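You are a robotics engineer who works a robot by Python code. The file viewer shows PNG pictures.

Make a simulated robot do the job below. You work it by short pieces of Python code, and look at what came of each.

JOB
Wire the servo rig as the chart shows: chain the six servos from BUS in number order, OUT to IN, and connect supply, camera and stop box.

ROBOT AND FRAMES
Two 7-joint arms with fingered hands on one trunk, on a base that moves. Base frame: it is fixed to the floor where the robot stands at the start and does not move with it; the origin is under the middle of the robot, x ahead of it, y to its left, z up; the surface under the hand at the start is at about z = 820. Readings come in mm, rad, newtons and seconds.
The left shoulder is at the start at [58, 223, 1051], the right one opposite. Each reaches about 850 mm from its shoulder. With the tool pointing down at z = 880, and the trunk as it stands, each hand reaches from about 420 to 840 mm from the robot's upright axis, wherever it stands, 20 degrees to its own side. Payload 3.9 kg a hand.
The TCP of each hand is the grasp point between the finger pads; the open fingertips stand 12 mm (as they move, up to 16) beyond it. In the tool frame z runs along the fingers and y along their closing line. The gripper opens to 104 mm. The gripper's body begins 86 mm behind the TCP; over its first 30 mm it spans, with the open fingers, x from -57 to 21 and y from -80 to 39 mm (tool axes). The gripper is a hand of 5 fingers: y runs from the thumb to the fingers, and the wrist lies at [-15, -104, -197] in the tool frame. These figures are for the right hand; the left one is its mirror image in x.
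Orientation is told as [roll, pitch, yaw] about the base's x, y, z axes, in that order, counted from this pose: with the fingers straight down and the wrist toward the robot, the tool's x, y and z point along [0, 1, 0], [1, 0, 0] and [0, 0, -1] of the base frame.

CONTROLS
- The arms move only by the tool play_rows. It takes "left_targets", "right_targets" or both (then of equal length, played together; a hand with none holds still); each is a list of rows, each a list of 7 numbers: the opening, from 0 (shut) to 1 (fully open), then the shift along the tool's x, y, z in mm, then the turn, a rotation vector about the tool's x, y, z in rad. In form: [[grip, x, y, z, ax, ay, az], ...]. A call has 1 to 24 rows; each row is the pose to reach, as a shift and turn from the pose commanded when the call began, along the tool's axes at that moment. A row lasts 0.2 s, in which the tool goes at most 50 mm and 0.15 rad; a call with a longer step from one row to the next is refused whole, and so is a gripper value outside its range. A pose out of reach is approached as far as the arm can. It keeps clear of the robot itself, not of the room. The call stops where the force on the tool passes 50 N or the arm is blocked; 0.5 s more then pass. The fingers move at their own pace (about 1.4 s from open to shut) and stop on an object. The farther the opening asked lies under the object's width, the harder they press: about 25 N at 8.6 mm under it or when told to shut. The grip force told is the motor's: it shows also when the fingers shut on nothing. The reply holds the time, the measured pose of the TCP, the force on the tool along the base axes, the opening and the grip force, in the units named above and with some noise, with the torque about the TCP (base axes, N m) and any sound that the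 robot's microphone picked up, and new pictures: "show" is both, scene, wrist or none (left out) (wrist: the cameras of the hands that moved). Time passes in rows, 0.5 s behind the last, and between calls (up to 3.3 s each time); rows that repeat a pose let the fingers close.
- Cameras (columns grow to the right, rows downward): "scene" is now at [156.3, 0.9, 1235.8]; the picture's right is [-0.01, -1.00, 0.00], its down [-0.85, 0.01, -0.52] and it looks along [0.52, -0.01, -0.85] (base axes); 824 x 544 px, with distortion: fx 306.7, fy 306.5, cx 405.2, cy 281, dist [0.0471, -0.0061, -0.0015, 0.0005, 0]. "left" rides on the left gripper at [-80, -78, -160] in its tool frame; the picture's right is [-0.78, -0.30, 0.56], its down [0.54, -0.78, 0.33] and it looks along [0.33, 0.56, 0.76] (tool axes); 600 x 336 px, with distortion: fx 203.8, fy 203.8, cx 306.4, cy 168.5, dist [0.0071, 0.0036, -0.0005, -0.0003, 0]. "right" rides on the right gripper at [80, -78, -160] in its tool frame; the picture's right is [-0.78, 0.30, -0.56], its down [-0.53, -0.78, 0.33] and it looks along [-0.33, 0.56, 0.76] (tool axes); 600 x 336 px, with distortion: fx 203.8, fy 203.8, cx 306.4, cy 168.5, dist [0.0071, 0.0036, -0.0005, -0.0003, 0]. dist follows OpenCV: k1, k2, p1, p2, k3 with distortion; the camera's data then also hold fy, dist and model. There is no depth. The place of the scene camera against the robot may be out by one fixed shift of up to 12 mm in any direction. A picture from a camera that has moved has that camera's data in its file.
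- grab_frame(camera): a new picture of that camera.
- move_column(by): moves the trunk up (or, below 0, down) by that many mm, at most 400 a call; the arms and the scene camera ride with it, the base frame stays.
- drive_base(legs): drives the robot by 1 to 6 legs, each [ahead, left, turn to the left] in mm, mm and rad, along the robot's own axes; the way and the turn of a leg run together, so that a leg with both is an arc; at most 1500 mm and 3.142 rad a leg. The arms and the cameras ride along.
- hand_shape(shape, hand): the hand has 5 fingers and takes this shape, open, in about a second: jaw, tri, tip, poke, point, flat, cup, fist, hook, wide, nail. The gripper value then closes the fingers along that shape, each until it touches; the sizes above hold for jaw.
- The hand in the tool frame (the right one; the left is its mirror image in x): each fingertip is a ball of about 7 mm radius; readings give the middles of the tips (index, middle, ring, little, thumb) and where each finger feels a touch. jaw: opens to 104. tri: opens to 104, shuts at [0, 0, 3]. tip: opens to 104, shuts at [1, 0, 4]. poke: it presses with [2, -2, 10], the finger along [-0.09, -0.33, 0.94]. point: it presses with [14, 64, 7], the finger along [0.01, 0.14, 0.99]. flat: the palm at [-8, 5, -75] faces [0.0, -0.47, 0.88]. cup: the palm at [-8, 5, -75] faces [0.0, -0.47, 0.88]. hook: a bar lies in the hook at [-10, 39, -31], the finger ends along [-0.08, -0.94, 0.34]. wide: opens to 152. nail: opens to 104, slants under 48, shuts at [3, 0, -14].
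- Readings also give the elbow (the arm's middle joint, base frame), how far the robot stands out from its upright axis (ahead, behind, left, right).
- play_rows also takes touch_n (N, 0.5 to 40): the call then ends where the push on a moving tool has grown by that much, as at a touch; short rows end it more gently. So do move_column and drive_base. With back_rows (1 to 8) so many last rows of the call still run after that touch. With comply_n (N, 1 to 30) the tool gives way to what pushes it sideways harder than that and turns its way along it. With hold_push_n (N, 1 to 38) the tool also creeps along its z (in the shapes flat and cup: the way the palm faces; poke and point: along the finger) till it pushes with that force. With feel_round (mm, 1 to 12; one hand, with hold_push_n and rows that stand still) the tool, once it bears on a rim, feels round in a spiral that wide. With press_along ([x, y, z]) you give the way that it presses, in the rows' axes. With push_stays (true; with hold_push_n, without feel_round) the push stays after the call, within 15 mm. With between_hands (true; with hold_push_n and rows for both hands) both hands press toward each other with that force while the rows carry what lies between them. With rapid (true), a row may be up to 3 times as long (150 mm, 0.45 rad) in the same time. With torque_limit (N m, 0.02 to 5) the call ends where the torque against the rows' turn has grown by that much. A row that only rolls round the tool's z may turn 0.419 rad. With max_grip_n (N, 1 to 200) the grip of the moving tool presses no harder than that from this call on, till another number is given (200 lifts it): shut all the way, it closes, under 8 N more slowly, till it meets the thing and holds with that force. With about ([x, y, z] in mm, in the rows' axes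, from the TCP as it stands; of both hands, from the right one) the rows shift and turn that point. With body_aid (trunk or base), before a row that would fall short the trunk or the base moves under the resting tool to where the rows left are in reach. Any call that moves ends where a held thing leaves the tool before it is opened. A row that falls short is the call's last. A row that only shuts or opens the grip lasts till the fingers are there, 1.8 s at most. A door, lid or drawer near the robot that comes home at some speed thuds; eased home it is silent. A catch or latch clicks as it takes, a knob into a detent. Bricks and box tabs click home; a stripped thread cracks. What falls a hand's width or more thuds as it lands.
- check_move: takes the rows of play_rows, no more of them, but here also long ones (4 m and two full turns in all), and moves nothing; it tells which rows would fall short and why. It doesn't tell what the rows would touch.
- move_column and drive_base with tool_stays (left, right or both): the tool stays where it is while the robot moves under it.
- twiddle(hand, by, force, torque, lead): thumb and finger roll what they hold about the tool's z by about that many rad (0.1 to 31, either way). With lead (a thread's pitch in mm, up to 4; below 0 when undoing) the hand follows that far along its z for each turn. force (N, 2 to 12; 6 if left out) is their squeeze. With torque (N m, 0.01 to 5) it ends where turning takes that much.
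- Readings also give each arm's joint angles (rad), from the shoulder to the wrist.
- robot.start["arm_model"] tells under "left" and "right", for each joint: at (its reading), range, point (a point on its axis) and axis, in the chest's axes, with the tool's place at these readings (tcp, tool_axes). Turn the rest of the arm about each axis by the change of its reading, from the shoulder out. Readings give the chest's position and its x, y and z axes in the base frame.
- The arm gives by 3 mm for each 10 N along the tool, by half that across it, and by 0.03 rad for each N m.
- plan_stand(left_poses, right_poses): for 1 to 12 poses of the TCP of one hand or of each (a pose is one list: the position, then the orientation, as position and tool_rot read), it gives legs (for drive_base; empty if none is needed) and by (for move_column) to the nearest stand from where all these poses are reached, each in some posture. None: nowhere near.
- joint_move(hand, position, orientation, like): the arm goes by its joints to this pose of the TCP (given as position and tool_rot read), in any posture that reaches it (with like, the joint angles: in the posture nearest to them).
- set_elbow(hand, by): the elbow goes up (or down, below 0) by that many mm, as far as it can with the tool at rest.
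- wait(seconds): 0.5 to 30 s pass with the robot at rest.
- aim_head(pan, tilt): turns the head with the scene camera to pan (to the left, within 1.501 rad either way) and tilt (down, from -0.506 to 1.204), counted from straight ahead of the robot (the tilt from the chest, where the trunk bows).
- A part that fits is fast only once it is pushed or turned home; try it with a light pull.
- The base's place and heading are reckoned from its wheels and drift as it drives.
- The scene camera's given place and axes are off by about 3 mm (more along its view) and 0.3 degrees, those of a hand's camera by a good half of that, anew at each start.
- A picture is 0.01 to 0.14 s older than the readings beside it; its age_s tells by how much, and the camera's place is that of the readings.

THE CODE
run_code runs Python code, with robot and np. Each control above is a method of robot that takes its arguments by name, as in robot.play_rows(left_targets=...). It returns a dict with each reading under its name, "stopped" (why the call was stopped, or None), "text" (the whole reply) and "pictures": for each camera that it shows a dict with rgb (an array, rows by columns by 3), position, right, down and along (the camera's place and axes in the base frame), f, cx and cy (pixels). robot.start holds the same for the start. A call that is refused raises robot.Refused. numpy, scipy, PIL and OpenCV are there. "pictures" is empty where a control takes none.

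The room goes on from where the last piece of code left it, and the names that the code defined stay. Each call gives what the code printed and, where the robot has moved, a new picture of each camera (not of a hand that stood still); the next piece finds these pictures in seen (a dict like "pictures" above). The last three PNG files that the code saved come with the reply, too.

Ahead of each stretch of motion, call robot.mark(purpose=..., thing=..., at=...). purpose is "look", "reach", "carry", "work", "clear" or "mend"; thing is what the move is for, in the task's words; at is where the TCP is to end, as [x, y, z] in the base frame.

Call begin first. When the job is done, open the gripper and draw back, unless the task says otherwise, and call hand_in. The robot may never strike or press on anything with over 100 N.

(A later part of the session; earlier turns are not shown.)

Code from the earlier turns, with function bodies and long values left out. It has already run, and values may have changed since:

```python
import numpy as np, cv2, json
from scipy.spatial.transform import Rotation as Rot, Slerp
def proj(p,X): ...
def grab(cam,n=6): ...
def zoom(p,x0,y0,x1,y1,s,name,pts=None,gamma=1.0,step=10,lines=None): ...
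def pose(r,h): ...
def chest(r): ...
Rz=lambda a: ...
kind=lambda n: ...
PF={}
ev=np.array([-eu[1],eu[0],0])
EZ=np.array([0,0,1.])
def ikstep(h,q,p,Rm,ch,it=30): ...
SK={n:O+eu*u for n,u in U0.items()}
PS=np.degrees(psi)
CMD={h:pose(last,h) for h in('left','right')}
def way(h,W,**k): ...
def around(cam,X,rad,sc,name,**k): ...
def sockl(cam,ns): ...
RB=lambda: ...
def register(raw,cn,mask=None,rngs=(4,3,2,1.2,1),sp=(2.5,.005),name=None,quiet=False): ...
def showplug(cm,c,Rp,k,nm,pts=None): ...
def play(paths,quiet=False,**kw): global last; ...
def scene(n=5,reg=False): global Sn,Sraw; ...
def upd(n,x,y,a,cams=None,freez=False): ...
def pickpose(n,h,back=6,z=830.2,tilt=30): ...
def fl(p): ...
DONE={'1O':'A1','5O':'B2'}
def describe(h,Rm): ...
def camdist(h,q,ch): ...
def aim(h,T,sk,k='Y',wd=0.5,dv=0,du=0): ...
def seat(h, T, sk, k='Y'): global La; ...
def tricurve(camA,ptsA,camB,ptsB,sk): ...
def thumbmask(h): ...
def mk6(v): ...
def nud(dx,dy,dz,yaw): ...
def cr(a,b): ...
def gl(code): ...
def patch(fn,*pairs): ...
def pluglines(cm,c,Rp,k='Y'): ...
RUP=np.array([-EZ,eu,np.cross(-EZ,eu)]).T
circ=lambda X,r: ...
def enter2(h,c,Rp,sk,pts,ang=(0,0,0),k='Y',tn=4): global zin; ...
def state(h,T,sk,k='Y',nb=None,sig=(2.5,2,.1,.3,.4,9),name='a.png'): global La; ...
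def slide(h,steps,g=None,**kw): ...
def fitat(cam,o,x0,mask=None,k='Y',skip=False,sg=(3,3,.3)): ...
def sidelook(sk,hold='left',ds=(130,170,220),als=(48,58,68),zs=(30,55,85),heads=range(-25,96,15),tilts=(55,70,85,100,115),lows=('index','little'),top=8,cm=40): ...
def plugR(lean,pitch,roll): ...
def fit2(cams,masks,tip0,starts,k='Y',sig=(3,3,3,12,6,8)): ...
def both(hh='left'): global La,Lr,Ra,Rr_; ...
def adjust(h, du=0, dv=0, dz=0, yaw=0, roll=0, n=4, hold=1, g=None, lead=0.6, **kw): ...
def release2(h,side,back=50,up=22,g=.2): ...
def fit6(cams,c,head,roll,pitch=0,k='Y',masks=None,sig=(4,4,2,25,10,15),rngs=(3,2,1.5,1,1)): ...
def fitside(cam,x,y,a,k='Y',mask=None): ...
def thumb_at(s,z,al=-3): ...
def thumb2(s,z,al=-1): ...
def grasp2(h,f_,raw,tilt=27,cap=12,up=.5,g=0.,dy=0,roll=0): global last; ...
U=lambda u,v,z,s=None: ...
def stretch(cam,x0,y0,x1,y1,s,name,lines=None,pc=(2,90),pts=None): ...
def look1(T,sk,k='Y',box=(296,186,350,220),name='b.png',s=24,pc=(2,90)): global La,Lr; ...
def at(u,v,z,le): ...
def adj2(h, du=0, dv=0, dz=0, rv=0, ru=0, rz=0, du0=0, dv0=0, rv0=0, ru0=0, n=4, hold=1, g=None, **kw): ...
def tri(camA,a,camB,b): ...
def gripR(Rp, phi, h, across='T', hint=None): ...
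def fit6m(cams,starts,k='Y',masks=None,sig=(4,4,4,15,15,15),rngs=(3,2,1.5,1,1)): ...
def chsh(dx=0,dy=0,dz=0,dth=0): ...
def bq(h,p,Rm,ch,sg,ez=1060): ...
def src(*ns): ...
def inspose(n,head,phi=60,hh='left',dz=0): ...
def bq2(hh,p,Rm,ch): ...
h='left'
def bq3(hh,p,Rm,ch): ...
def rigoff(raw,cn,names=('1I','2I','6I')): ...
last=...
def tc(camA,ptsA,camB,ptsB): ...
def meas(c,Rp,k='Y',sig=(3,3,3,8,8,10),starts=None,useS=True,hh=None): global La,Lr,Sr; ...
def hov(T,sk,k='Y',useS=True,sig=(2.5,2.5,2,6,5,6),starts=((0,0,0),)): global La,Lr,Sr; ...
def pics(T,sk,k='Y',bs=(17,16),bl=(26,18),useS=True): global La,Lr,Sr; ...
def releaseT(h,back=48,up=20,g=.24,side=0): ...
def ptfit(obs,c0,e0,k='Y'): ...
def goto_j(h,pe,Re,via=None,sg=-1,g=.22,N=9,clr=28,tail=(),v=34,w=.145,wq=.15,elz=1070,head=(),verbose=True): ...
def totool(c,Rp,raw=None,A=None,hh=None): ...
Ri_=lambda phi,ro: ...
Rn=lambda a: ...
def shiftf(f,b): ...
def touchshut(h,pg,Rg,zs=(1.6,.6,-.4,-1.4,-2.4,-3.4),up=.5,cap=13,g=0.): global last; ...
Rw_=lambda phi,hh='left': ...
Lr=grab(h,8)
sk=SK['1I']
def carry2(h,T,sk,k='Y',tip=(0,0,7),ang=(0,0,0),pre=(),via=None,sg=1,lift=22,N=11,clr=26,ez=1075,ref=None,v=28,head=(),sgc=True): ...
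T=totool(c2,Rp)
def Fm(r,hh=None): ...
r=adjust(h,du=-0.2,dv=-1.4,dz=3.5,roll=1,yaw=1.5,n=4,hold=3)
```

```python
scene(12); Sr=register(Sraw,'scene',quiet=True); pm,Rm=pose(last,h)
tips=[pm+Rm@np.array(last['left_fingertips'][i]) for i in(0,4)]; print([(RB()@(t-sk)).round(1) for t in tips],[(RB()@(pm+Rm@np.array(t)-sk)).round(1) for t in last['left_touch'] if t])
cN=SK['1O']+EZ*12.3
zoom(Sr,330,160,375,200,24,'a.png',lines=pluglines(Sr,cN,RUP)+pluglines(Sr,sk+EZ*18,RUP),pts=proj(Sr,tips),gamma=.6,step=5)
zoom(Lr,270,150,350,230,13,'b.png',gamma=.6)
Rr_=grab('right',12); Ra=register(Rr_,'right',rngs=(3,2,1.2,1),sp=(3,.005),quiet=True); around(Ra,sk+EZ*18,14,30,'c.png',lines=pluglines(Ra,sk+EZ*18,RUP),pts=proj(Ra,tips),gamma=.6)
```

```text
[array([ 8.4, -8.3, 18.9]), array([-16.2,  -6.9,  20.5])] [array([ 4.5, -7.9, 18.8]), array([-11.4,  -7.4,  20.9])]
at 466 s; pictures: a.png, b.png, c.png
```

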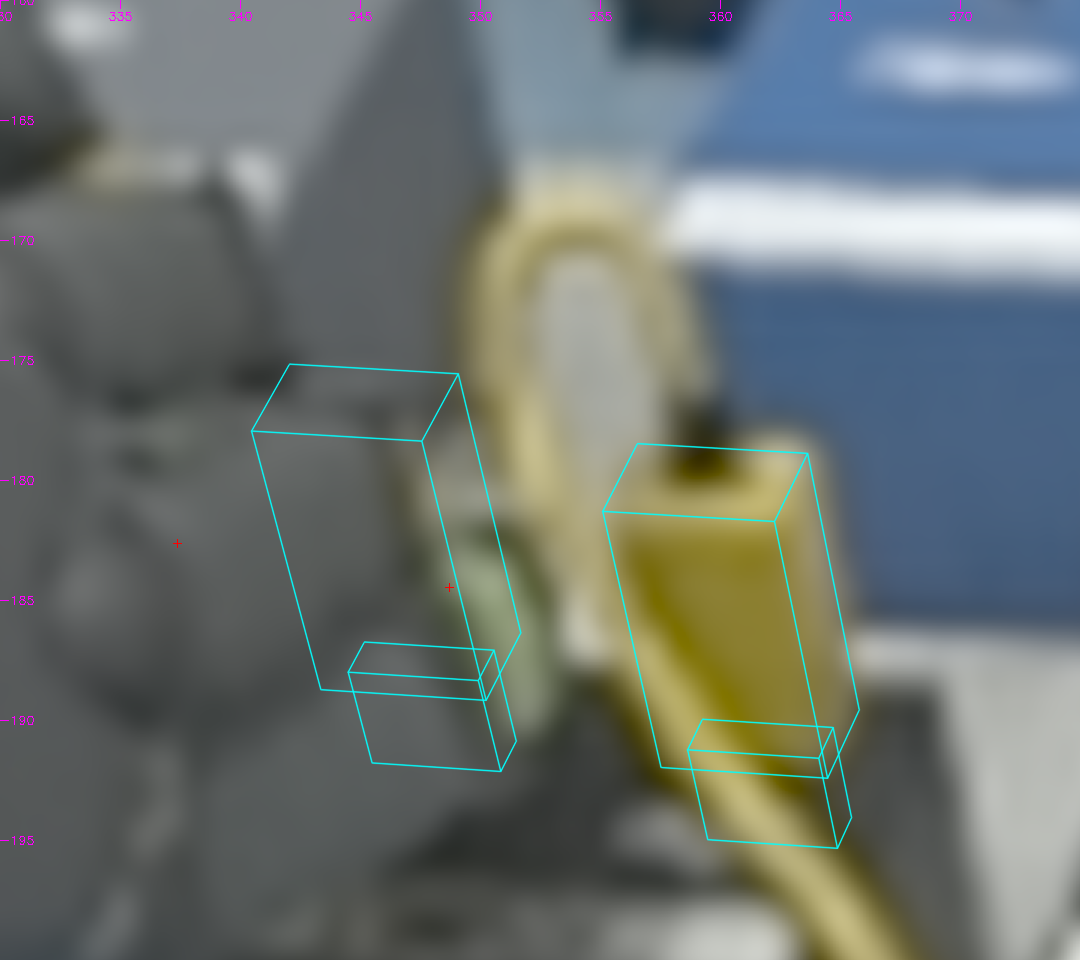

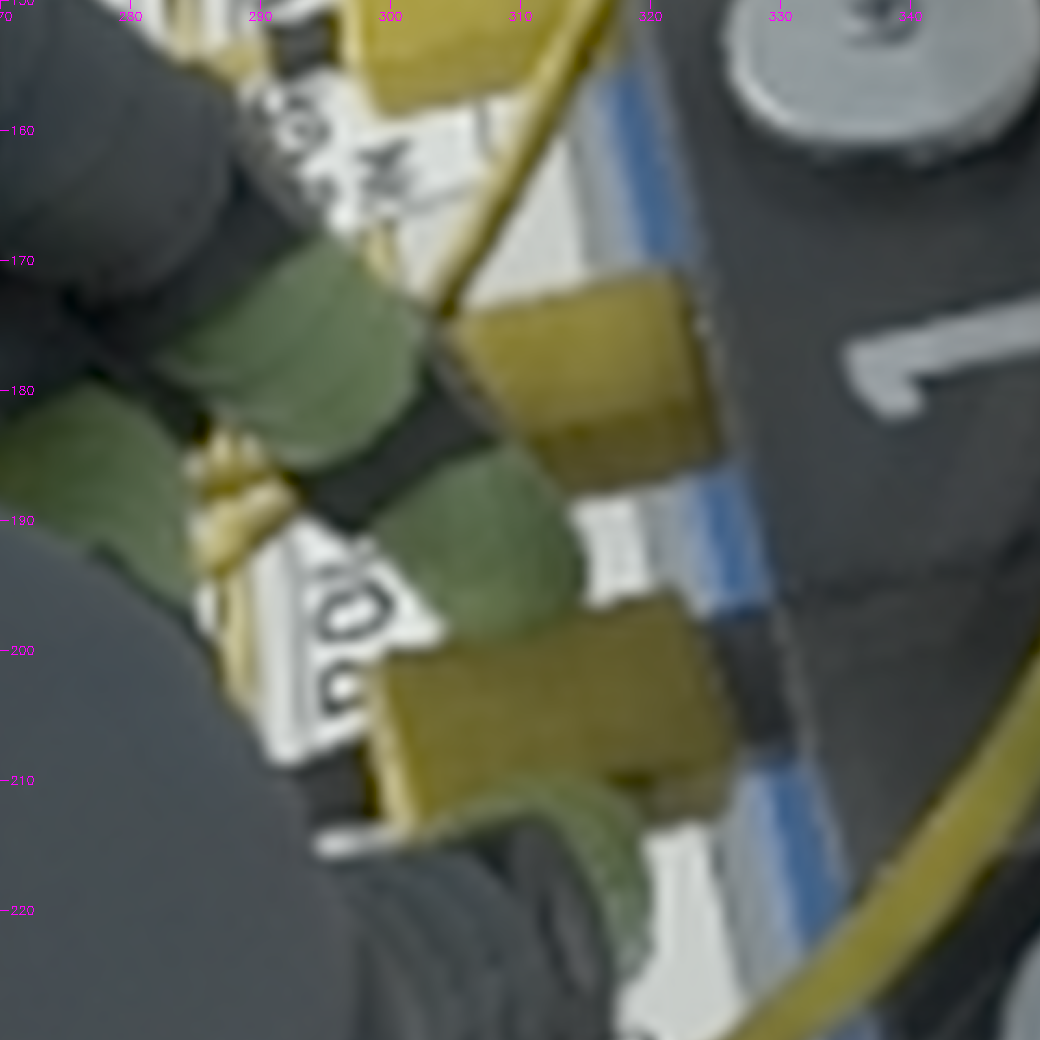

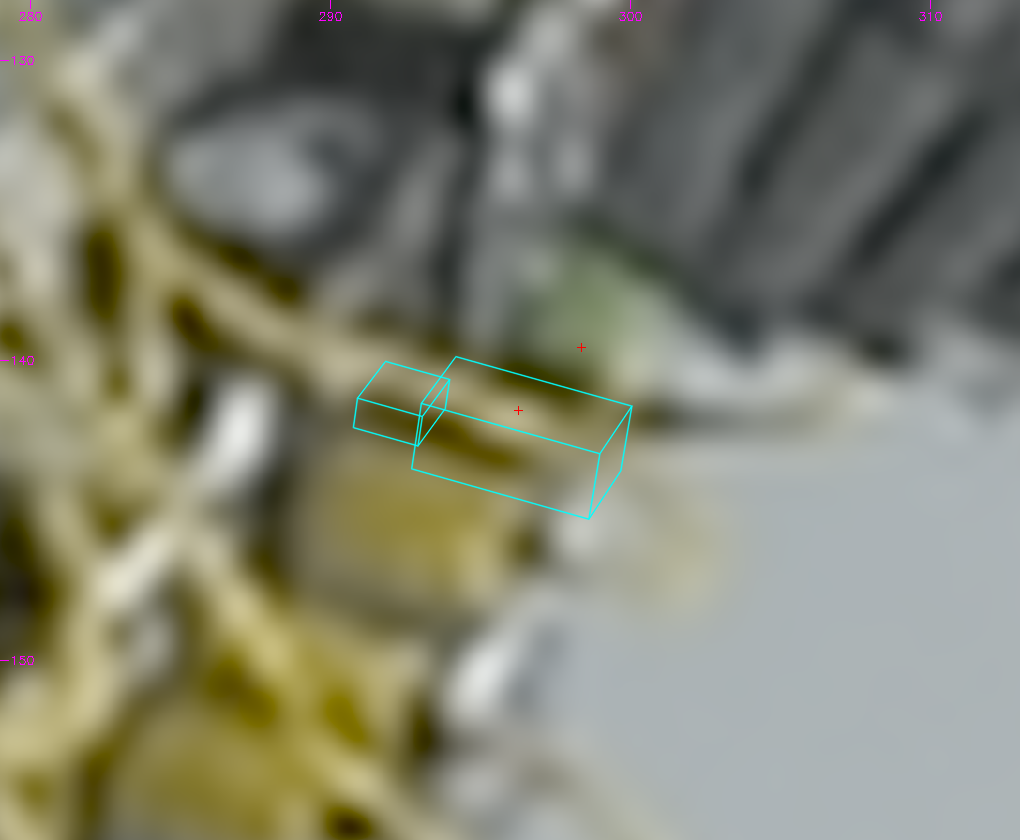

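```python
r=adjust(h,du=1.2,dv=5.0,dz=-1.0,roll=-0.5,yaw=0,n=5,hold=3,lead=1); Fm(r)
c,Rp=pics(T,sk,bl=(34,24),useS=False); pm,Rm=pose(last,h); print([(RB()@(pm+Rm@np.array(t)-sk)).round(1) for t in last['left_touch'] if t])
```

```text
t 467.7 stopped None
  left [601.7 257.4 882.4] dcmd [-2.93 -0.64  4.06] drot [ 0.14 -0.38 -0.37] F [-3.6, -0.2, 7.5] T [-0.02, 0.01, 0.04] w 13.0 gf 12.8 q [ 1.7   1.46 -1.81  1.67  0.02  0.36  0.24] 
    tips [-0.3, 14.3, 4.8] [4.3, -9.8, 1.8]
   left_mean force [-3.38, -1.15, 8.23]
   left_touch [[0.6, 9.8, 2.2], None, None, None, [3.5, -4.0, 1.8]]
   right_mean force [-0.14, 0.07, -0.62]
   left joints allow a turn about the tool's z of [3.316, -2.443]
F uvz [ 0.3 -3.6  8.2] heard None
tip rel socket (u,v,z) [  1.3   -4.3  -10.48] axis [ 0.15  0.01 -0.99] width dir [ 0.99 -0.03  0.15]
angles [-8.39  0.38 -1.96]
[array([ 4.6, -6.5, 16.3]), array([-9.4, -4.3, 17.1])]
at 468 s; pictures: scene, left, a.png
```

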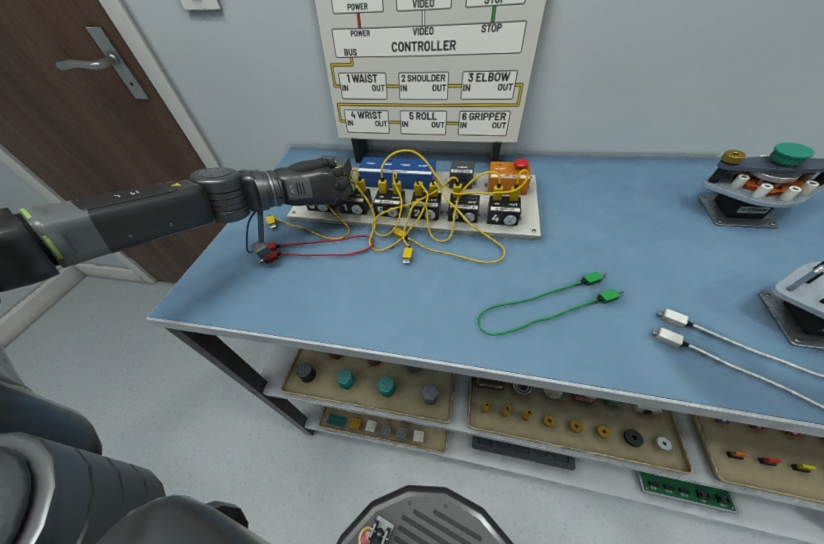

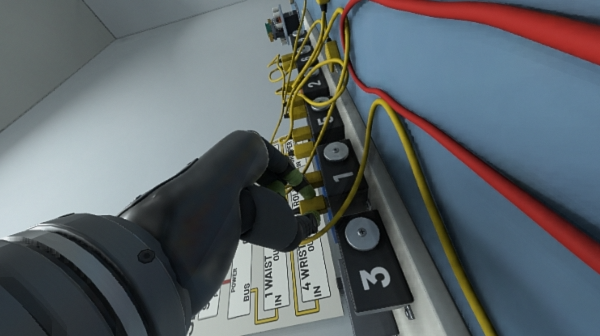

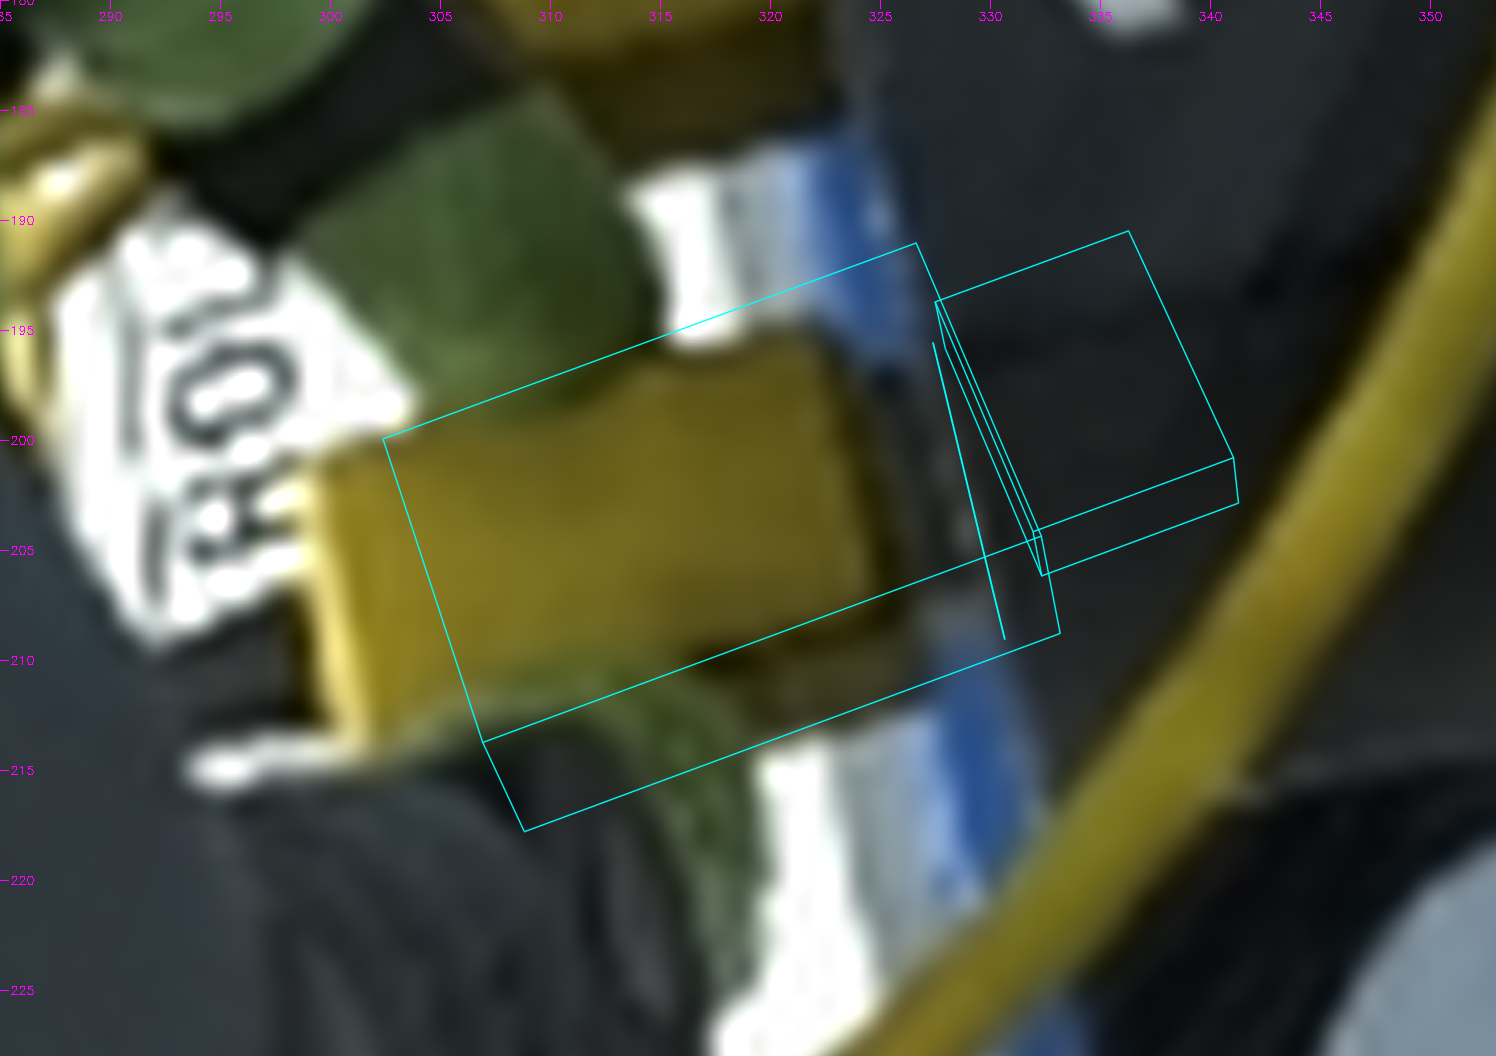

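```python
r=adjust(h,du=0.0,dv=-0.3,dz=6.5,roll=0.5,yaw=0,n=5,hold=2,lead=1); Fm(r)
c,Rp=pics(T,sk,bl=(34,24),useS=False); pm,Rm=pose(last,h); print([(RB()@(pm+Rm@np.array(t)-sk)).round(1) for t in last['left_touch'] if t])
```

```text
t 469.4 stopped None
  left [602.5 256.6 879.8] dcmd [-1.83 -1.2   8.04] drot [ 0.08 -0.51 -0.29] F [-4.5, -1.6, 11.0] T [-0.03, -0.05, 0.06] w 13.0 gf 13.0 q [ 1.67  1.46 -1.79  1.66  0.07  0.36  0.19] 
    tips [-0.3, 14.3, 4.8] [5.0, -10.1, 2.0]
   left_mean force [-3.58, -1.04, 11.36]
   left_touch [[-0.1, 9.3, 3.3], None, None, None, [4.0, -4.9, 1.9]]
   right_mean force [0.27, 0.04, -0.07]
   left joints allow a turn about the tool's z of [3.316, -2.618]
   heard snap
F uvz [ 0.1 -3.7 11.4] heard snap
tip rel socket (u,v,z) [  3.99  -1.63 -14.7 ] axis [ 0.16  0.01 -0.99] width dir [ 0.99 -0.04  0.16]
angles [-9.02  0.3  -2.41]
[array([ 5.3, -5.1, 12.7]), array([-9.3, -3.3, 14.7])]
at 469 s; pictures: scene, left, a.png
```

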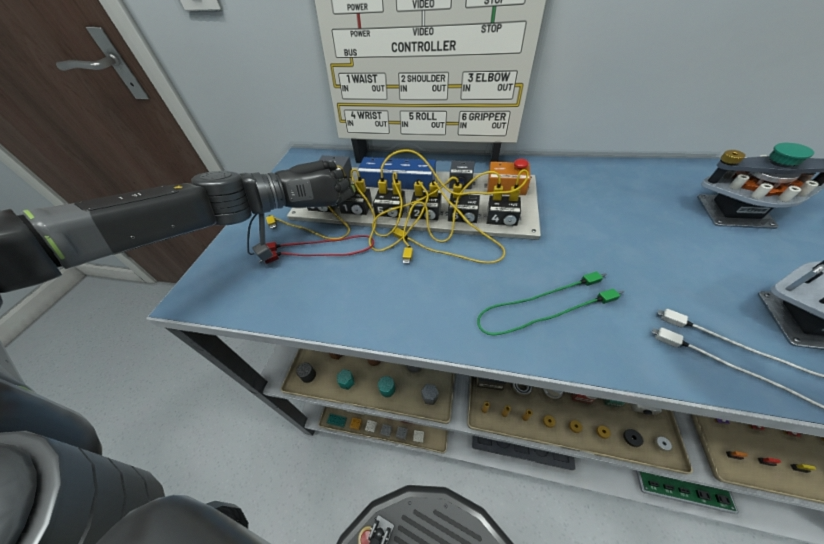

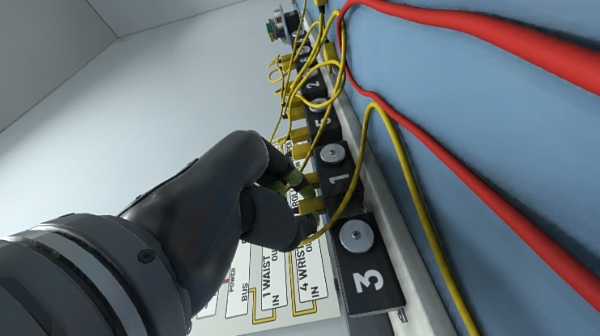

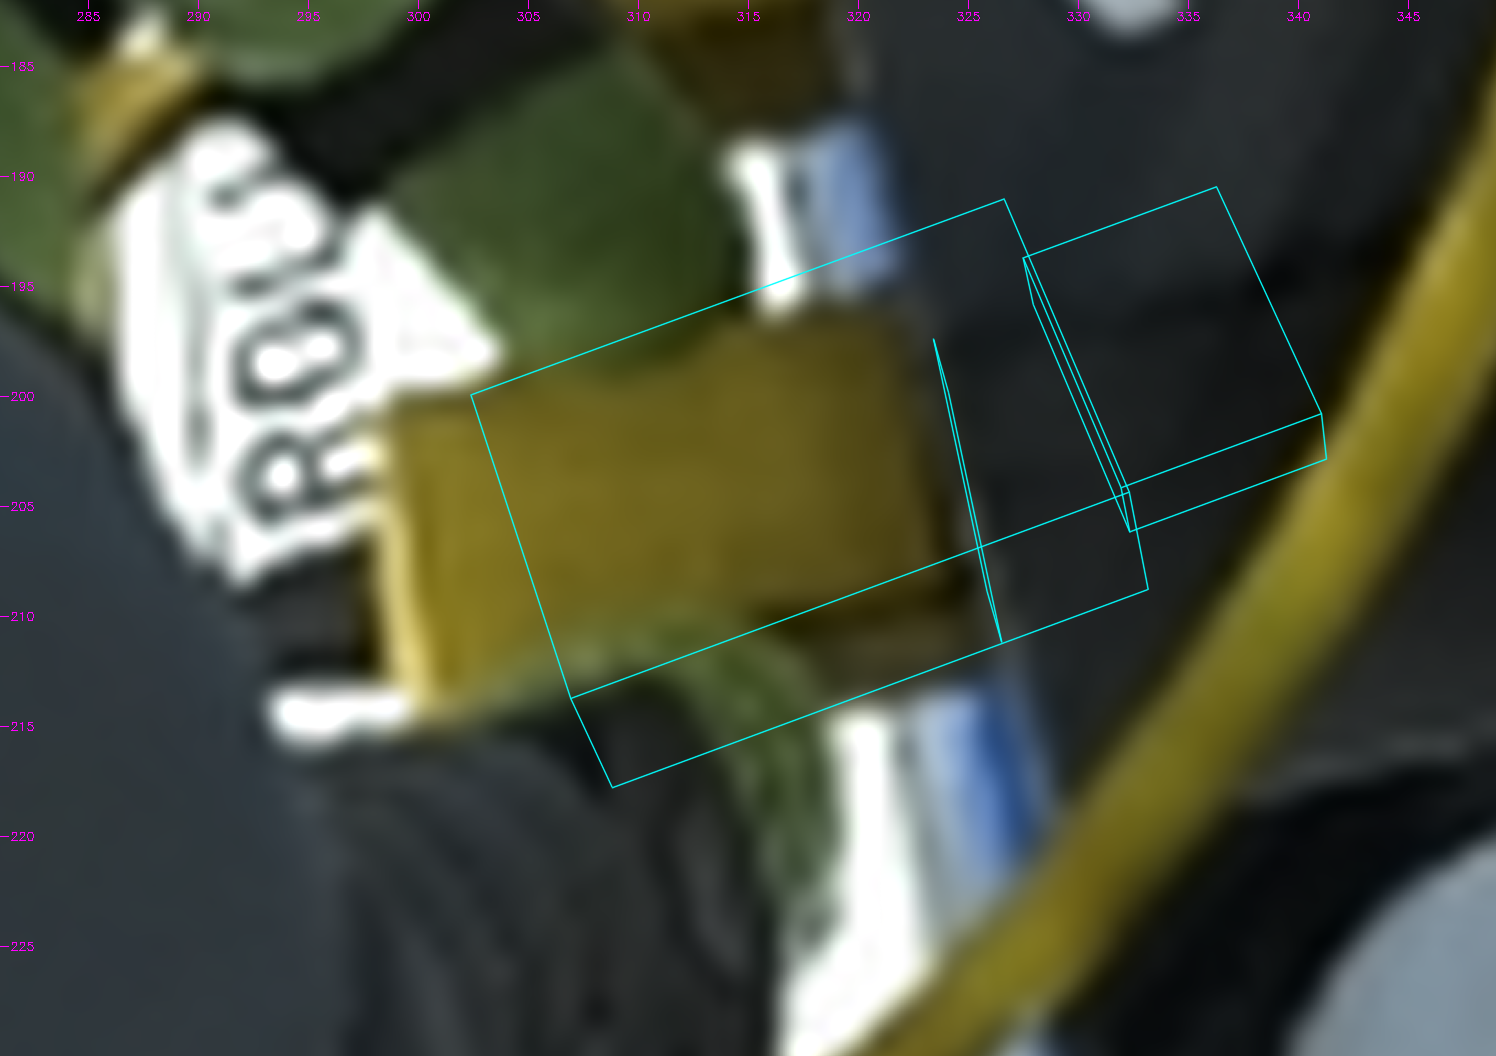

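```python
DONE['1I']='C2'
rel_,w1=release2(h,-1.5,back=46,up=20,g=.2)
w2=(w1[0]+np.array([10,-25,30])@RB(),Rot.from_rotvec(ev*np.radians(8)).as_matrix()@w1[1],.24)
robot.mark(purpose='clear',thing='yellow plug in servo 1 IN',at=list(map(float,w2[0])))
play({h:rel_},quiet=True); print(last['left_force'],last['left_gripper_width'])
play({h:way(h,[w1,w2],v=14,w=.1,rnd=10)},touch_n=3.5)
scene(8); Sr=register(Sraw,'scene',quiet=True); zoom(Sr,250,140,520,290,6,'a.png',gamma=.85); Lr=grab(h,6)
```

```text
[0.2, 0.5, -0.1] 21.6
t 474.6 stopped None
  left [537.3 233.2 931.7] dcmd [0.7  1.31 0.4 ] drot [ 0.04 -0.26 -0.08] F [0.0, -0.3, 0.3] T [0.01, 0.02, 0.0] w 23.3 gf 0.1 q [ 1.61  1.67 -1.53  2.01 -0.94  0.33  1.17] 
    tips [-1.0, 18.9, 4.6] [-0.2, -19.5, 3.2]
   left joints allow a turn about the tool's z of [3.316, -0.349]
at 475 s; pictures: scene, left, a.png
```

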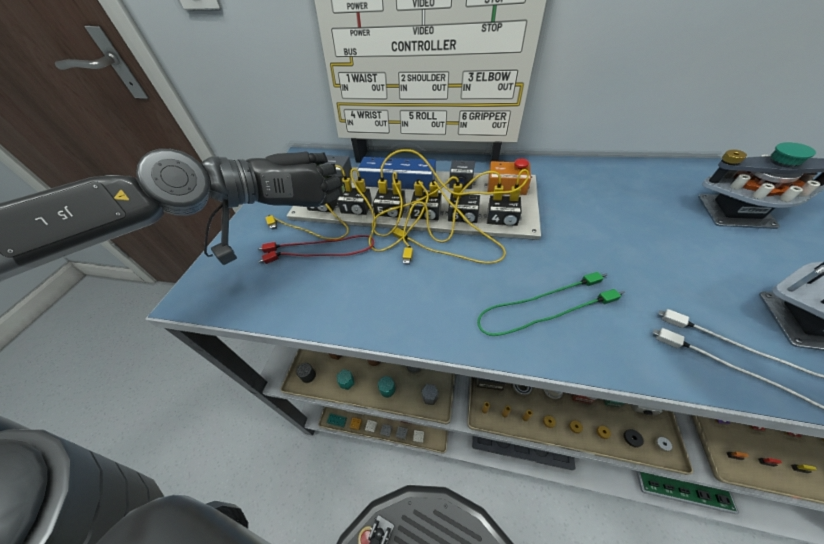

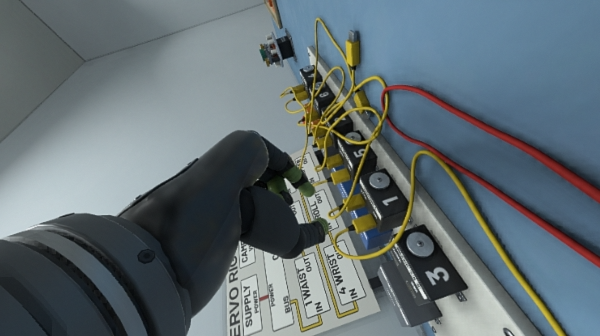

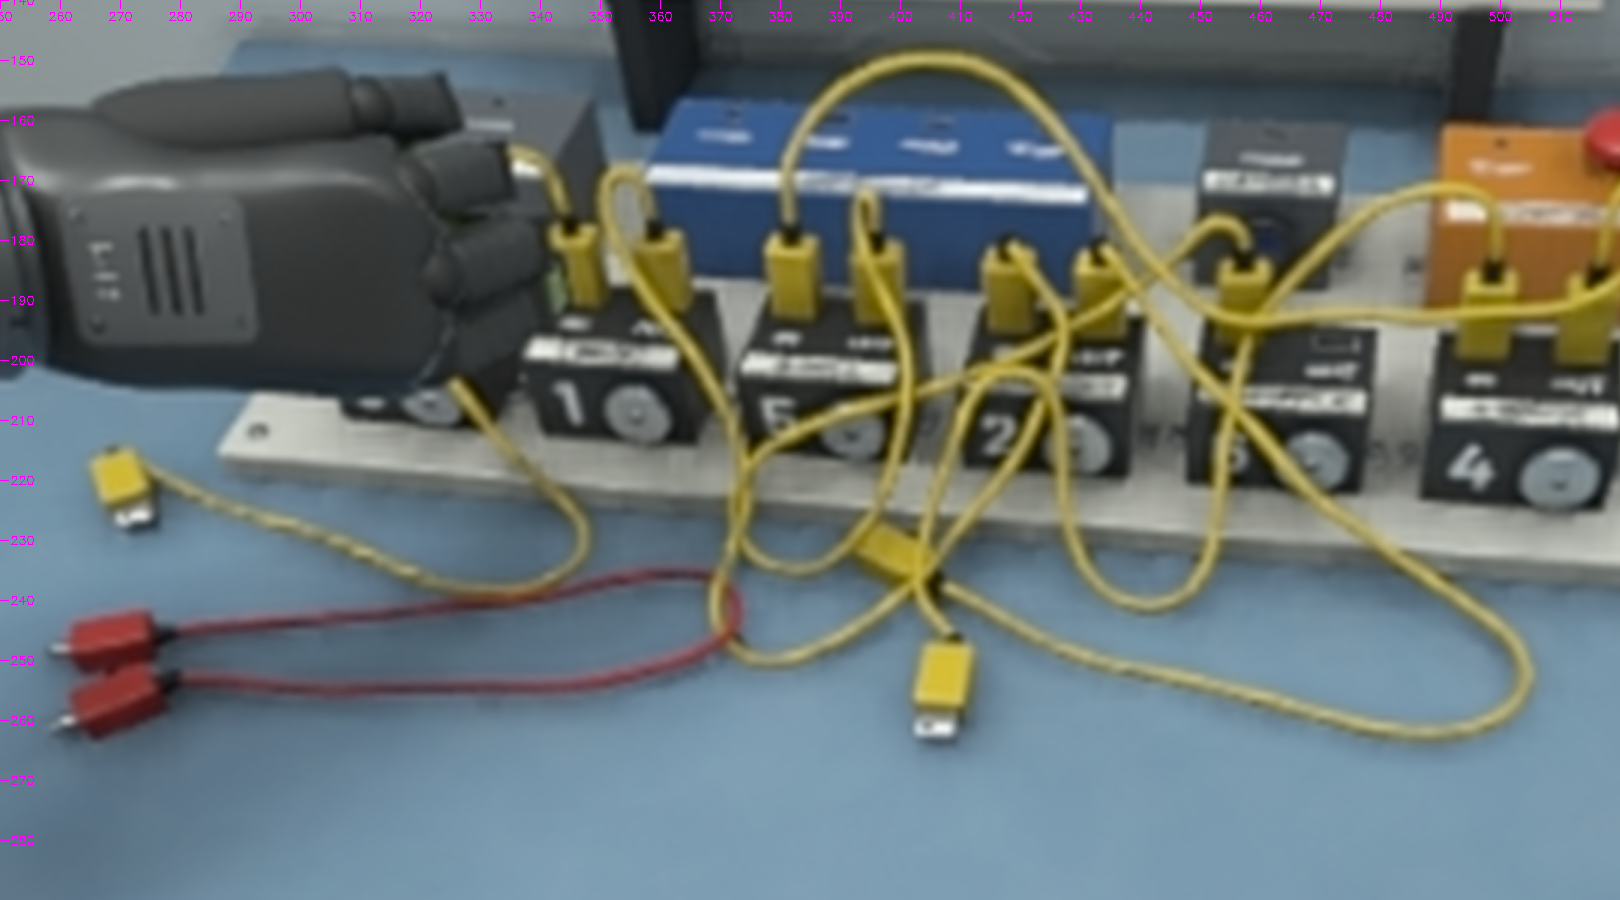

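```python
Lr=grab(h,10); La=register(Lr,h,sp=(2,.004),quiet=True); zoom(Lr,335,60,425,150,12,'a.png',gamma=.8)
for n,(x,y,a) in dict(R1=(436,350,112),R2=(415,333,125),C1=(497,385,-165)).items(): upd(n,x,y,a,cams=[Sr])
zoom(Sr,250,205,300,275,14,'b.png',lines=sum([pluglines(Sr,PF[n][:3],Rz(np.radians(PF[n][3])),kind(n)) for n in('C1','R1','R2')],[]),gamma=.8)
ch=chest(last)
for n in('R1','R2','C1','E1'):
    p_,R_=pickpose(n,h,tilt=27,z=828,back=5); print(n,bq(h,p_,R_,ch,-1),'|',bq(h,p_,R_,ch,1))
for n in('sup','cP','BUS'):
  for hd in(0,45,90):
    p_,R_=inspose(n,PS+hd,60); print(n,hd,bq(h,p_,R_,ch,-1),'|',bq(h,p_,R_,ch,1))
```

```text
R1 [437.2  341.39 826.   122.32] 14.2
R2 [421.11 325.89 826.   116.13] 17.8
C1 [ 500.88  392.36  826.   -161.95] 18.0
R1 [ 1.75 -0.05  1.79  1.04 -2.33 -1.84  2.85] m0.15 ez1051 cd106 | [ 1.97  0.06  2.24  1.04  0.41  1.69 -0.07] m0.31 ez1115 cd106
R2 [ 1.8  -0.17  1.85  1.25 -2.41 -1.69  2.75] m0.23 ez1067 cd106 | [ 1.8  -0.17  1.85  1.25  0.73  1.69 -0.39] m0.23 ez1067 cd106
C1 none | none
E1 [ 1.72  0.83 -1.72  1.18  2.41 -1.4  -0.91] m0.45 ez1045 cd78 | [ 1.79  0.82 -1.85  1.18 -0.65  1.36  2.18] m0.64 ez1060 cd77
sup 0 [ 1.5   1.17 -1.33  1.07  2.41 -0.68 -2.3 ] m0.45 ez1023 cd105 | [ 1.82  1.17 -1.85  1.07 -0.36  0.61  0.65] m0.71 ez1059 cd106
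sup 45 [ 1.8   1.1  -1.79  1.46  0.51 -0.69  0.07] m0.78 ez1058 cd106 | [ 1.8  -0.27  1.79  1.46  2.68  0.85  0.44] m0.13 ez1068 cd106
sup 90 [ 1.79  0.62 -1.85  0.96  0.57 -1.36  0.44] m0.65 ez1062 cd106 | [ 1.9   0.58 -2.11  0.96 -2.4   1.3  -2.62] m0.39 ez1088 cd106
cP 0 [ 1.75  1.1  -1.72  1.27  2.4  -0.41 -2.11] m0.46 ez1051 cd106 | [ 1.79  1.1  -1.79  1.27 -0.67  0.39  1.  ] m0.78 ez1057 cd106
cP 45 [ 1.8   0.92 -1.79  1.5   0.45 -0.88  0.21] m0.78 ez1061 cd106 | [ 1.96  0.88 -2.05  1.5  -2.67  0.82 -2.79] m0.19 ez1094 cd106
cP 90 [ 1.78  0.4  -1.85  0.84  0.61 -1.45  0.47] m0.55 ez1060 cd106 | [ 1.87  0.36 -2.11  0.84 -2.33  1.39 -2.59] m0.41 ez1084 cd106
BUS 0 [ 1.79  1.05 -1.79  1.32  2.28 -0.32 -1.94] m0.58 ez1058 cd106 | [ 1.79  1.05 -1.79  1.32 -0.86  0.32  1.2 ] m0.78 ez1058 cd106
BUS 45 [ 1.79  0.83 -1.79  1.48  0.44 -0.94  0.24] m0.78 ez1062 cd106 | [ 1.88  0.82 -1.92  1.48 -2.68  0.91 -2.83] m0.18 ez1079 cd106
BUS 90 [ 1.79  0.28 -1.92  0.74  0.68 -1.45  0.49] m0.55 ez1062 cd106 | [ 1.85  0.26 -2.11  0.74 -2.29  1.4  -2.6 ] m0.40 ez1078 cd106
at 475 s; pictures: a.png, b.png
```

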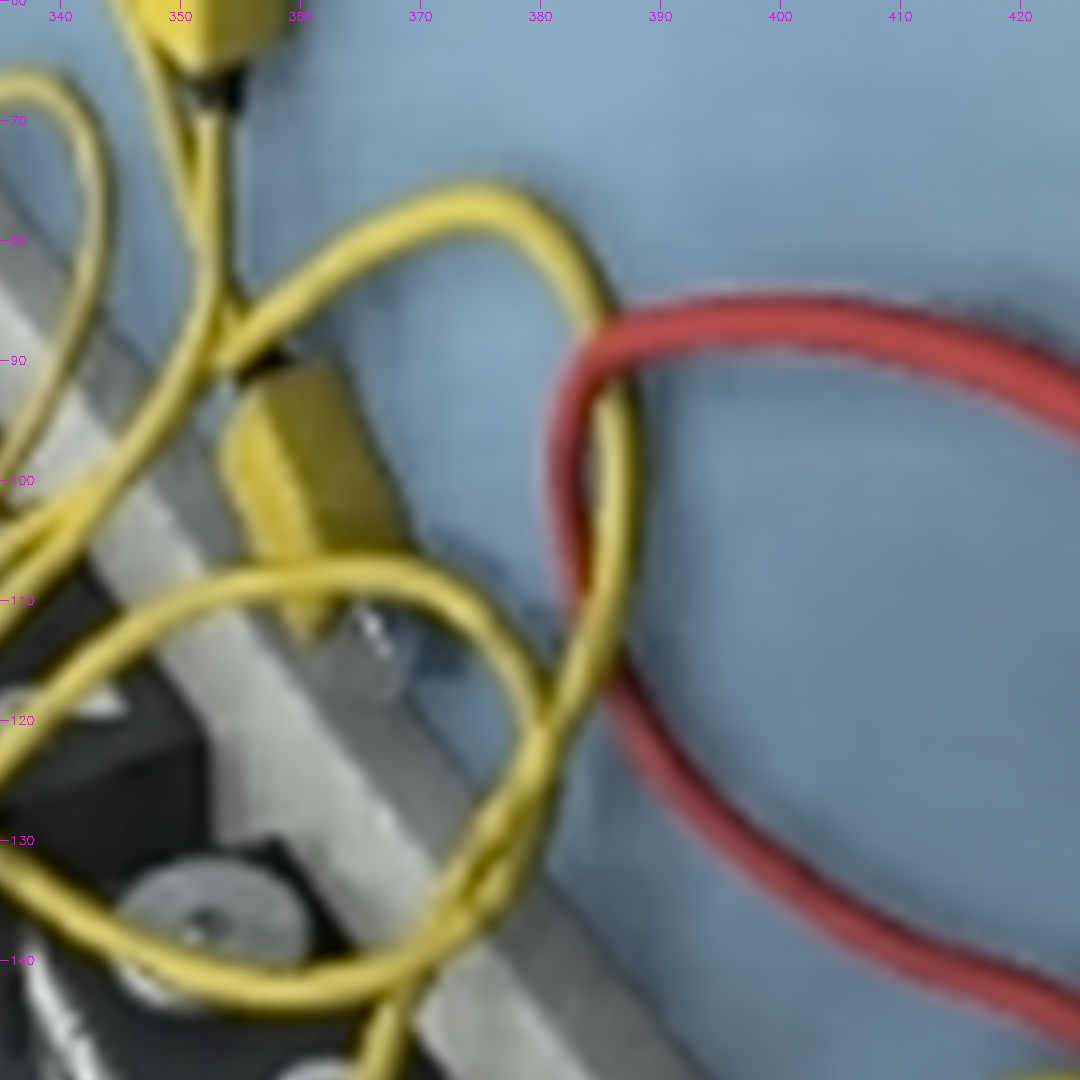

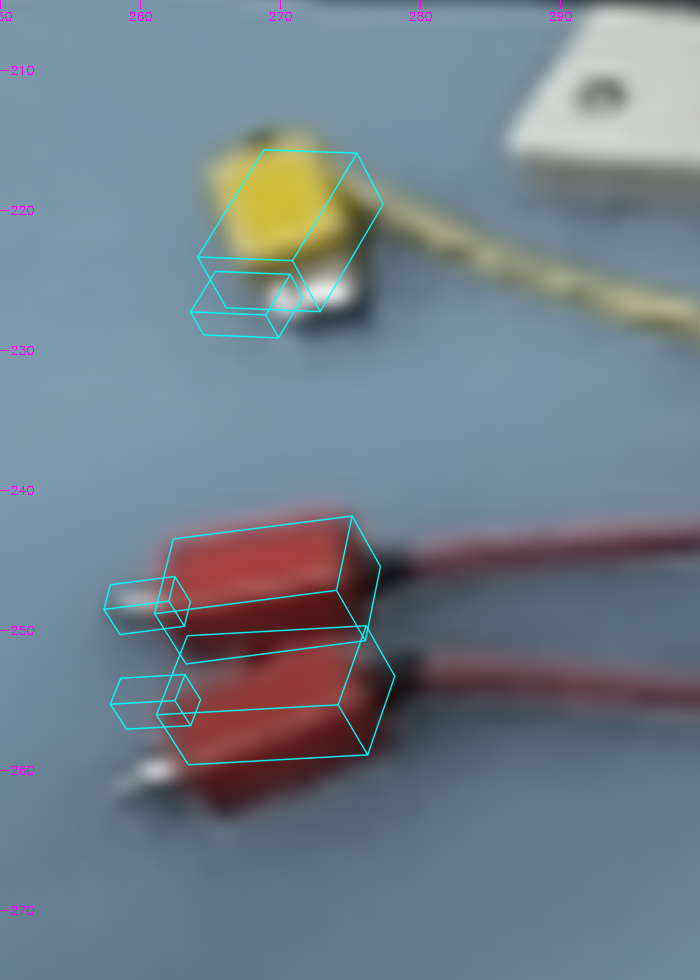

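```python
zoom(Lr,310,140,450,290,7,'a.png',gamma=.8,lines=sockl(La,['3O','3I']))
zoom(Sr,300,150,380,245,11,'b.png',gamma=.8,lines=sockl(Sr,['3O','3I']))
cE,RE=fit6m([La,Sr],[([521,77,828],-164,8,0),([521,77,826],-160,0,0)],sig=(4,4,2,10,8,8))
showplug(La,cE,RE,'Y','c.png')
cD1,RD1=fit6m([La,Sr],[([553,113,z],he,0,ro) for z in(828,) for he in(50,65) for ro in(0,60,90,120)],sig=(5,5,3,12,10,20))
```

```text
[522.26  76.92 825.93] head,pitch,roll [-161.48    2.18    3.47] [62, 27]
[522.25  76.93 825.93] head,pitch,roll [-161.4     2.18    3.57] [62, 27]
[557.17 115.94 830.13] head,pitch,roll [55.59  5.14 -5.  ] [45, 10]
[556.47 115.07 830.77] head,pitch,roll [60.04  3.41 58.84] [34, 8]
[557.69 110.53 827.61] head,pitch,roll [43.08 12.49 70.51] [43, 5]
[554.05 117.04 831.25] head,pitch,roll [ 83.85  -6.05 109.1 ] [36, 13]
[551.93 119.06 828.48] head,pitch,roll [84.75 -4.68 26.64] [23, 18]
[555.68 115.01 829.  ] head,pitch,roll [77.46 -0.79 72.7 ] [42, 11]
[555.8  115.05 829.05] head,pitch,roll [78.4  -0.3  72.61] [42, 11]
[553.17 116.88 830.78] head,pitch,roll [ 81.75  -6.75 116.77] [35, 14]
at 475 s; pictures: a.png, b.png, c.png
```

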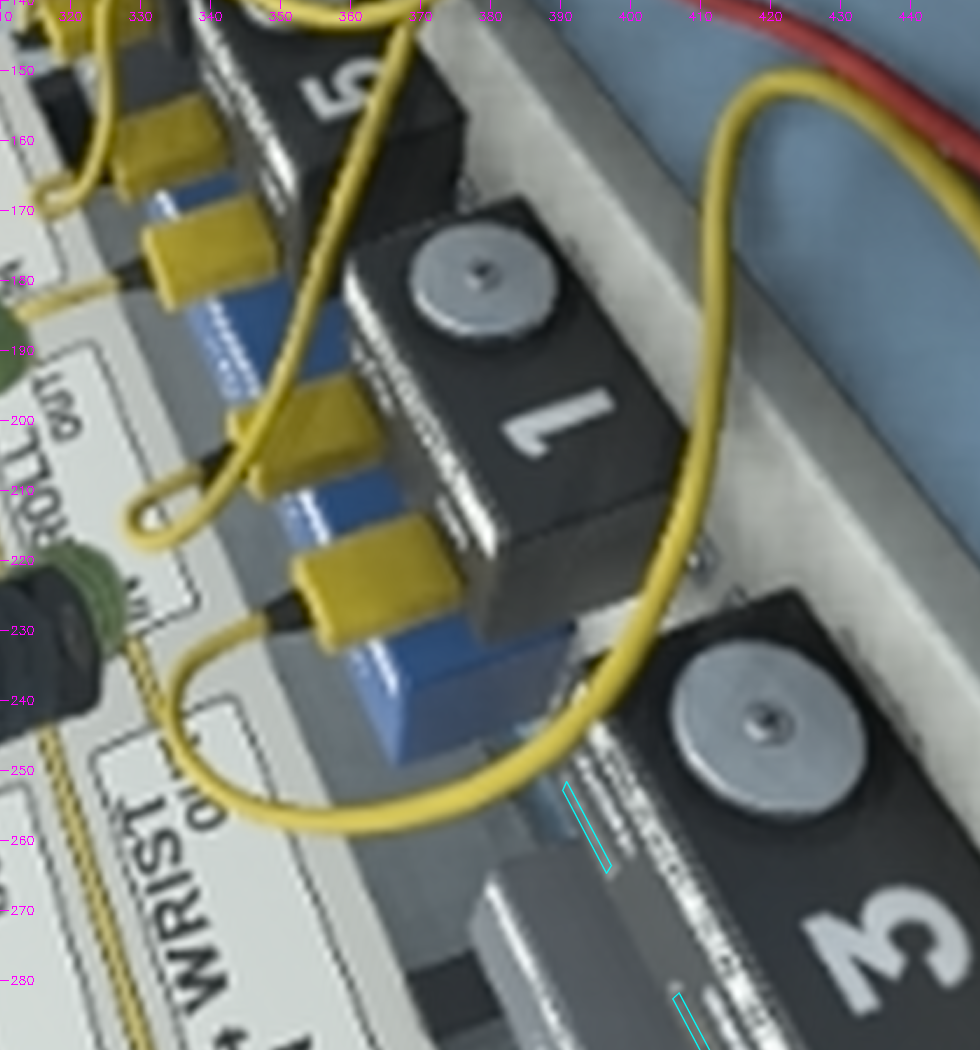

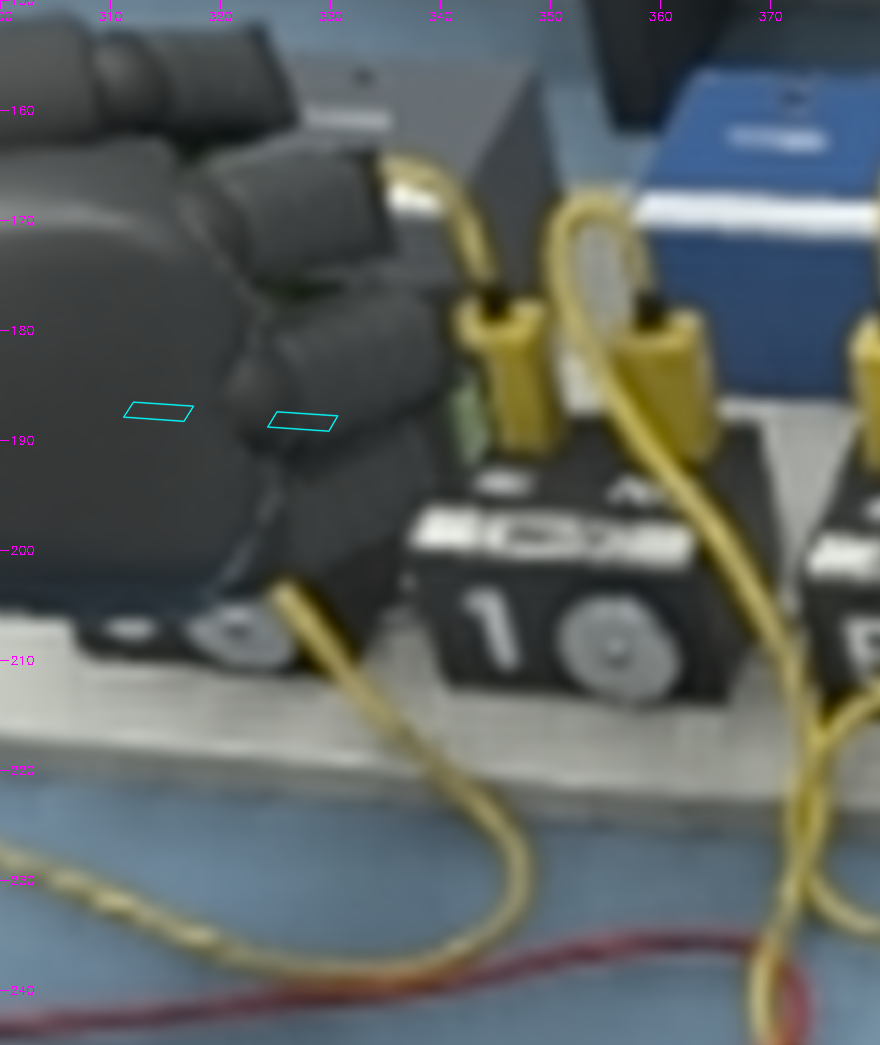

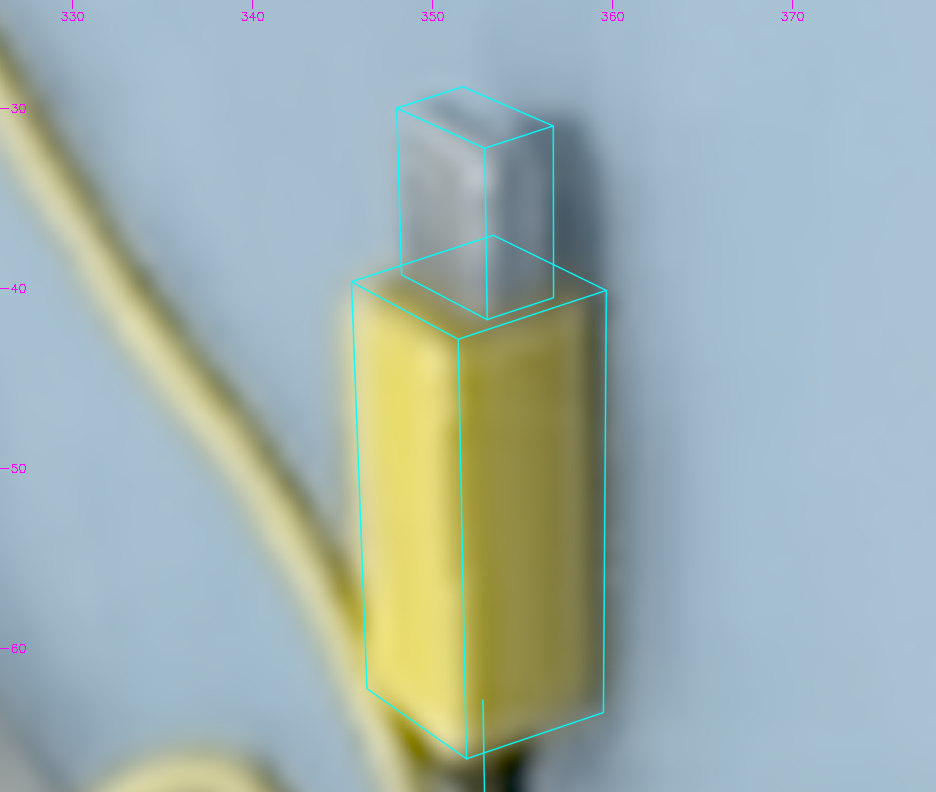

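```python
PF['E1']=np.array([*cE[:2],826,-161.4]); pg,Rg=pickpose('E1',h,tilt=28,z=828,back=5); p0=CMD[h][0]
pth=goto_j(h,pg+EZ*40,Rg,via=[p0*.7+pg*.3+[-15,0,45],pg+[-8,20,85]],g=.24,N=9,sg=1,tail=[(pg+EZ*15,Rg,.24)],v=36)
print([round(camdist(h,ikstep(h,np.array([1.79,.82,-1.85,1.18,-.65,1.36,2.18]),pg+EZ*z,Rg,ch)[0],ch)) for z in(0,15,40)])
```

```text
cost 5.7
[ 1.61  1.67 -1.53  2.01 -0.94  0.33  1.17] [538. 232. 934.] 106 1055 nose head  -10 elev  -87 | z head    8 tilt   64 | y head  -81 elev   0
[ 1.67  1.59 -1.5   1.9  -0.83  0.53  1.77] [532. 204. 937.] 105 1054 nose head -121 elev  -53 | z head   -8 tilt   39 | y head  -66 elev  23
[ 1.69  1.47 -1.49  1.78 -0.75  0.73  2.29] [524. 164. 936.] 104 1052 nose head -124 elev  -20 | z head  -56 tilt   27 | y head  -45 elev  27
[ 1.69  1.3  -1.51  1.63 -0.72  0.92  2.66] [524. 119. 923.] 105 1049 nose head -126 elev    1 | z head -101 tilt   33 | y head  -36 elev  15
[ 1.68  1.08 -1.53  1.44 -0.75  1.13  2.74] [535.  88. 898.] 104 1045 nose head -133 elev    7 | z head -126 tilt   35 | y head  -42 elev   4
[ 1.68  0.85 -1.53  1.2  -0.82  1.48  2.37] [529.  79. 871.] 82 1042 nose head -161 elev    0 | z head -161 tilt   27 | y head  -71 elev   0
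min clear [ 75.  59.  30.  14.  12.  20.  12.  52.  64.  46.  17. 120.]
20 rows: every row is in reach
[80, 80, 81]
at 475 s; pictures: scene
```

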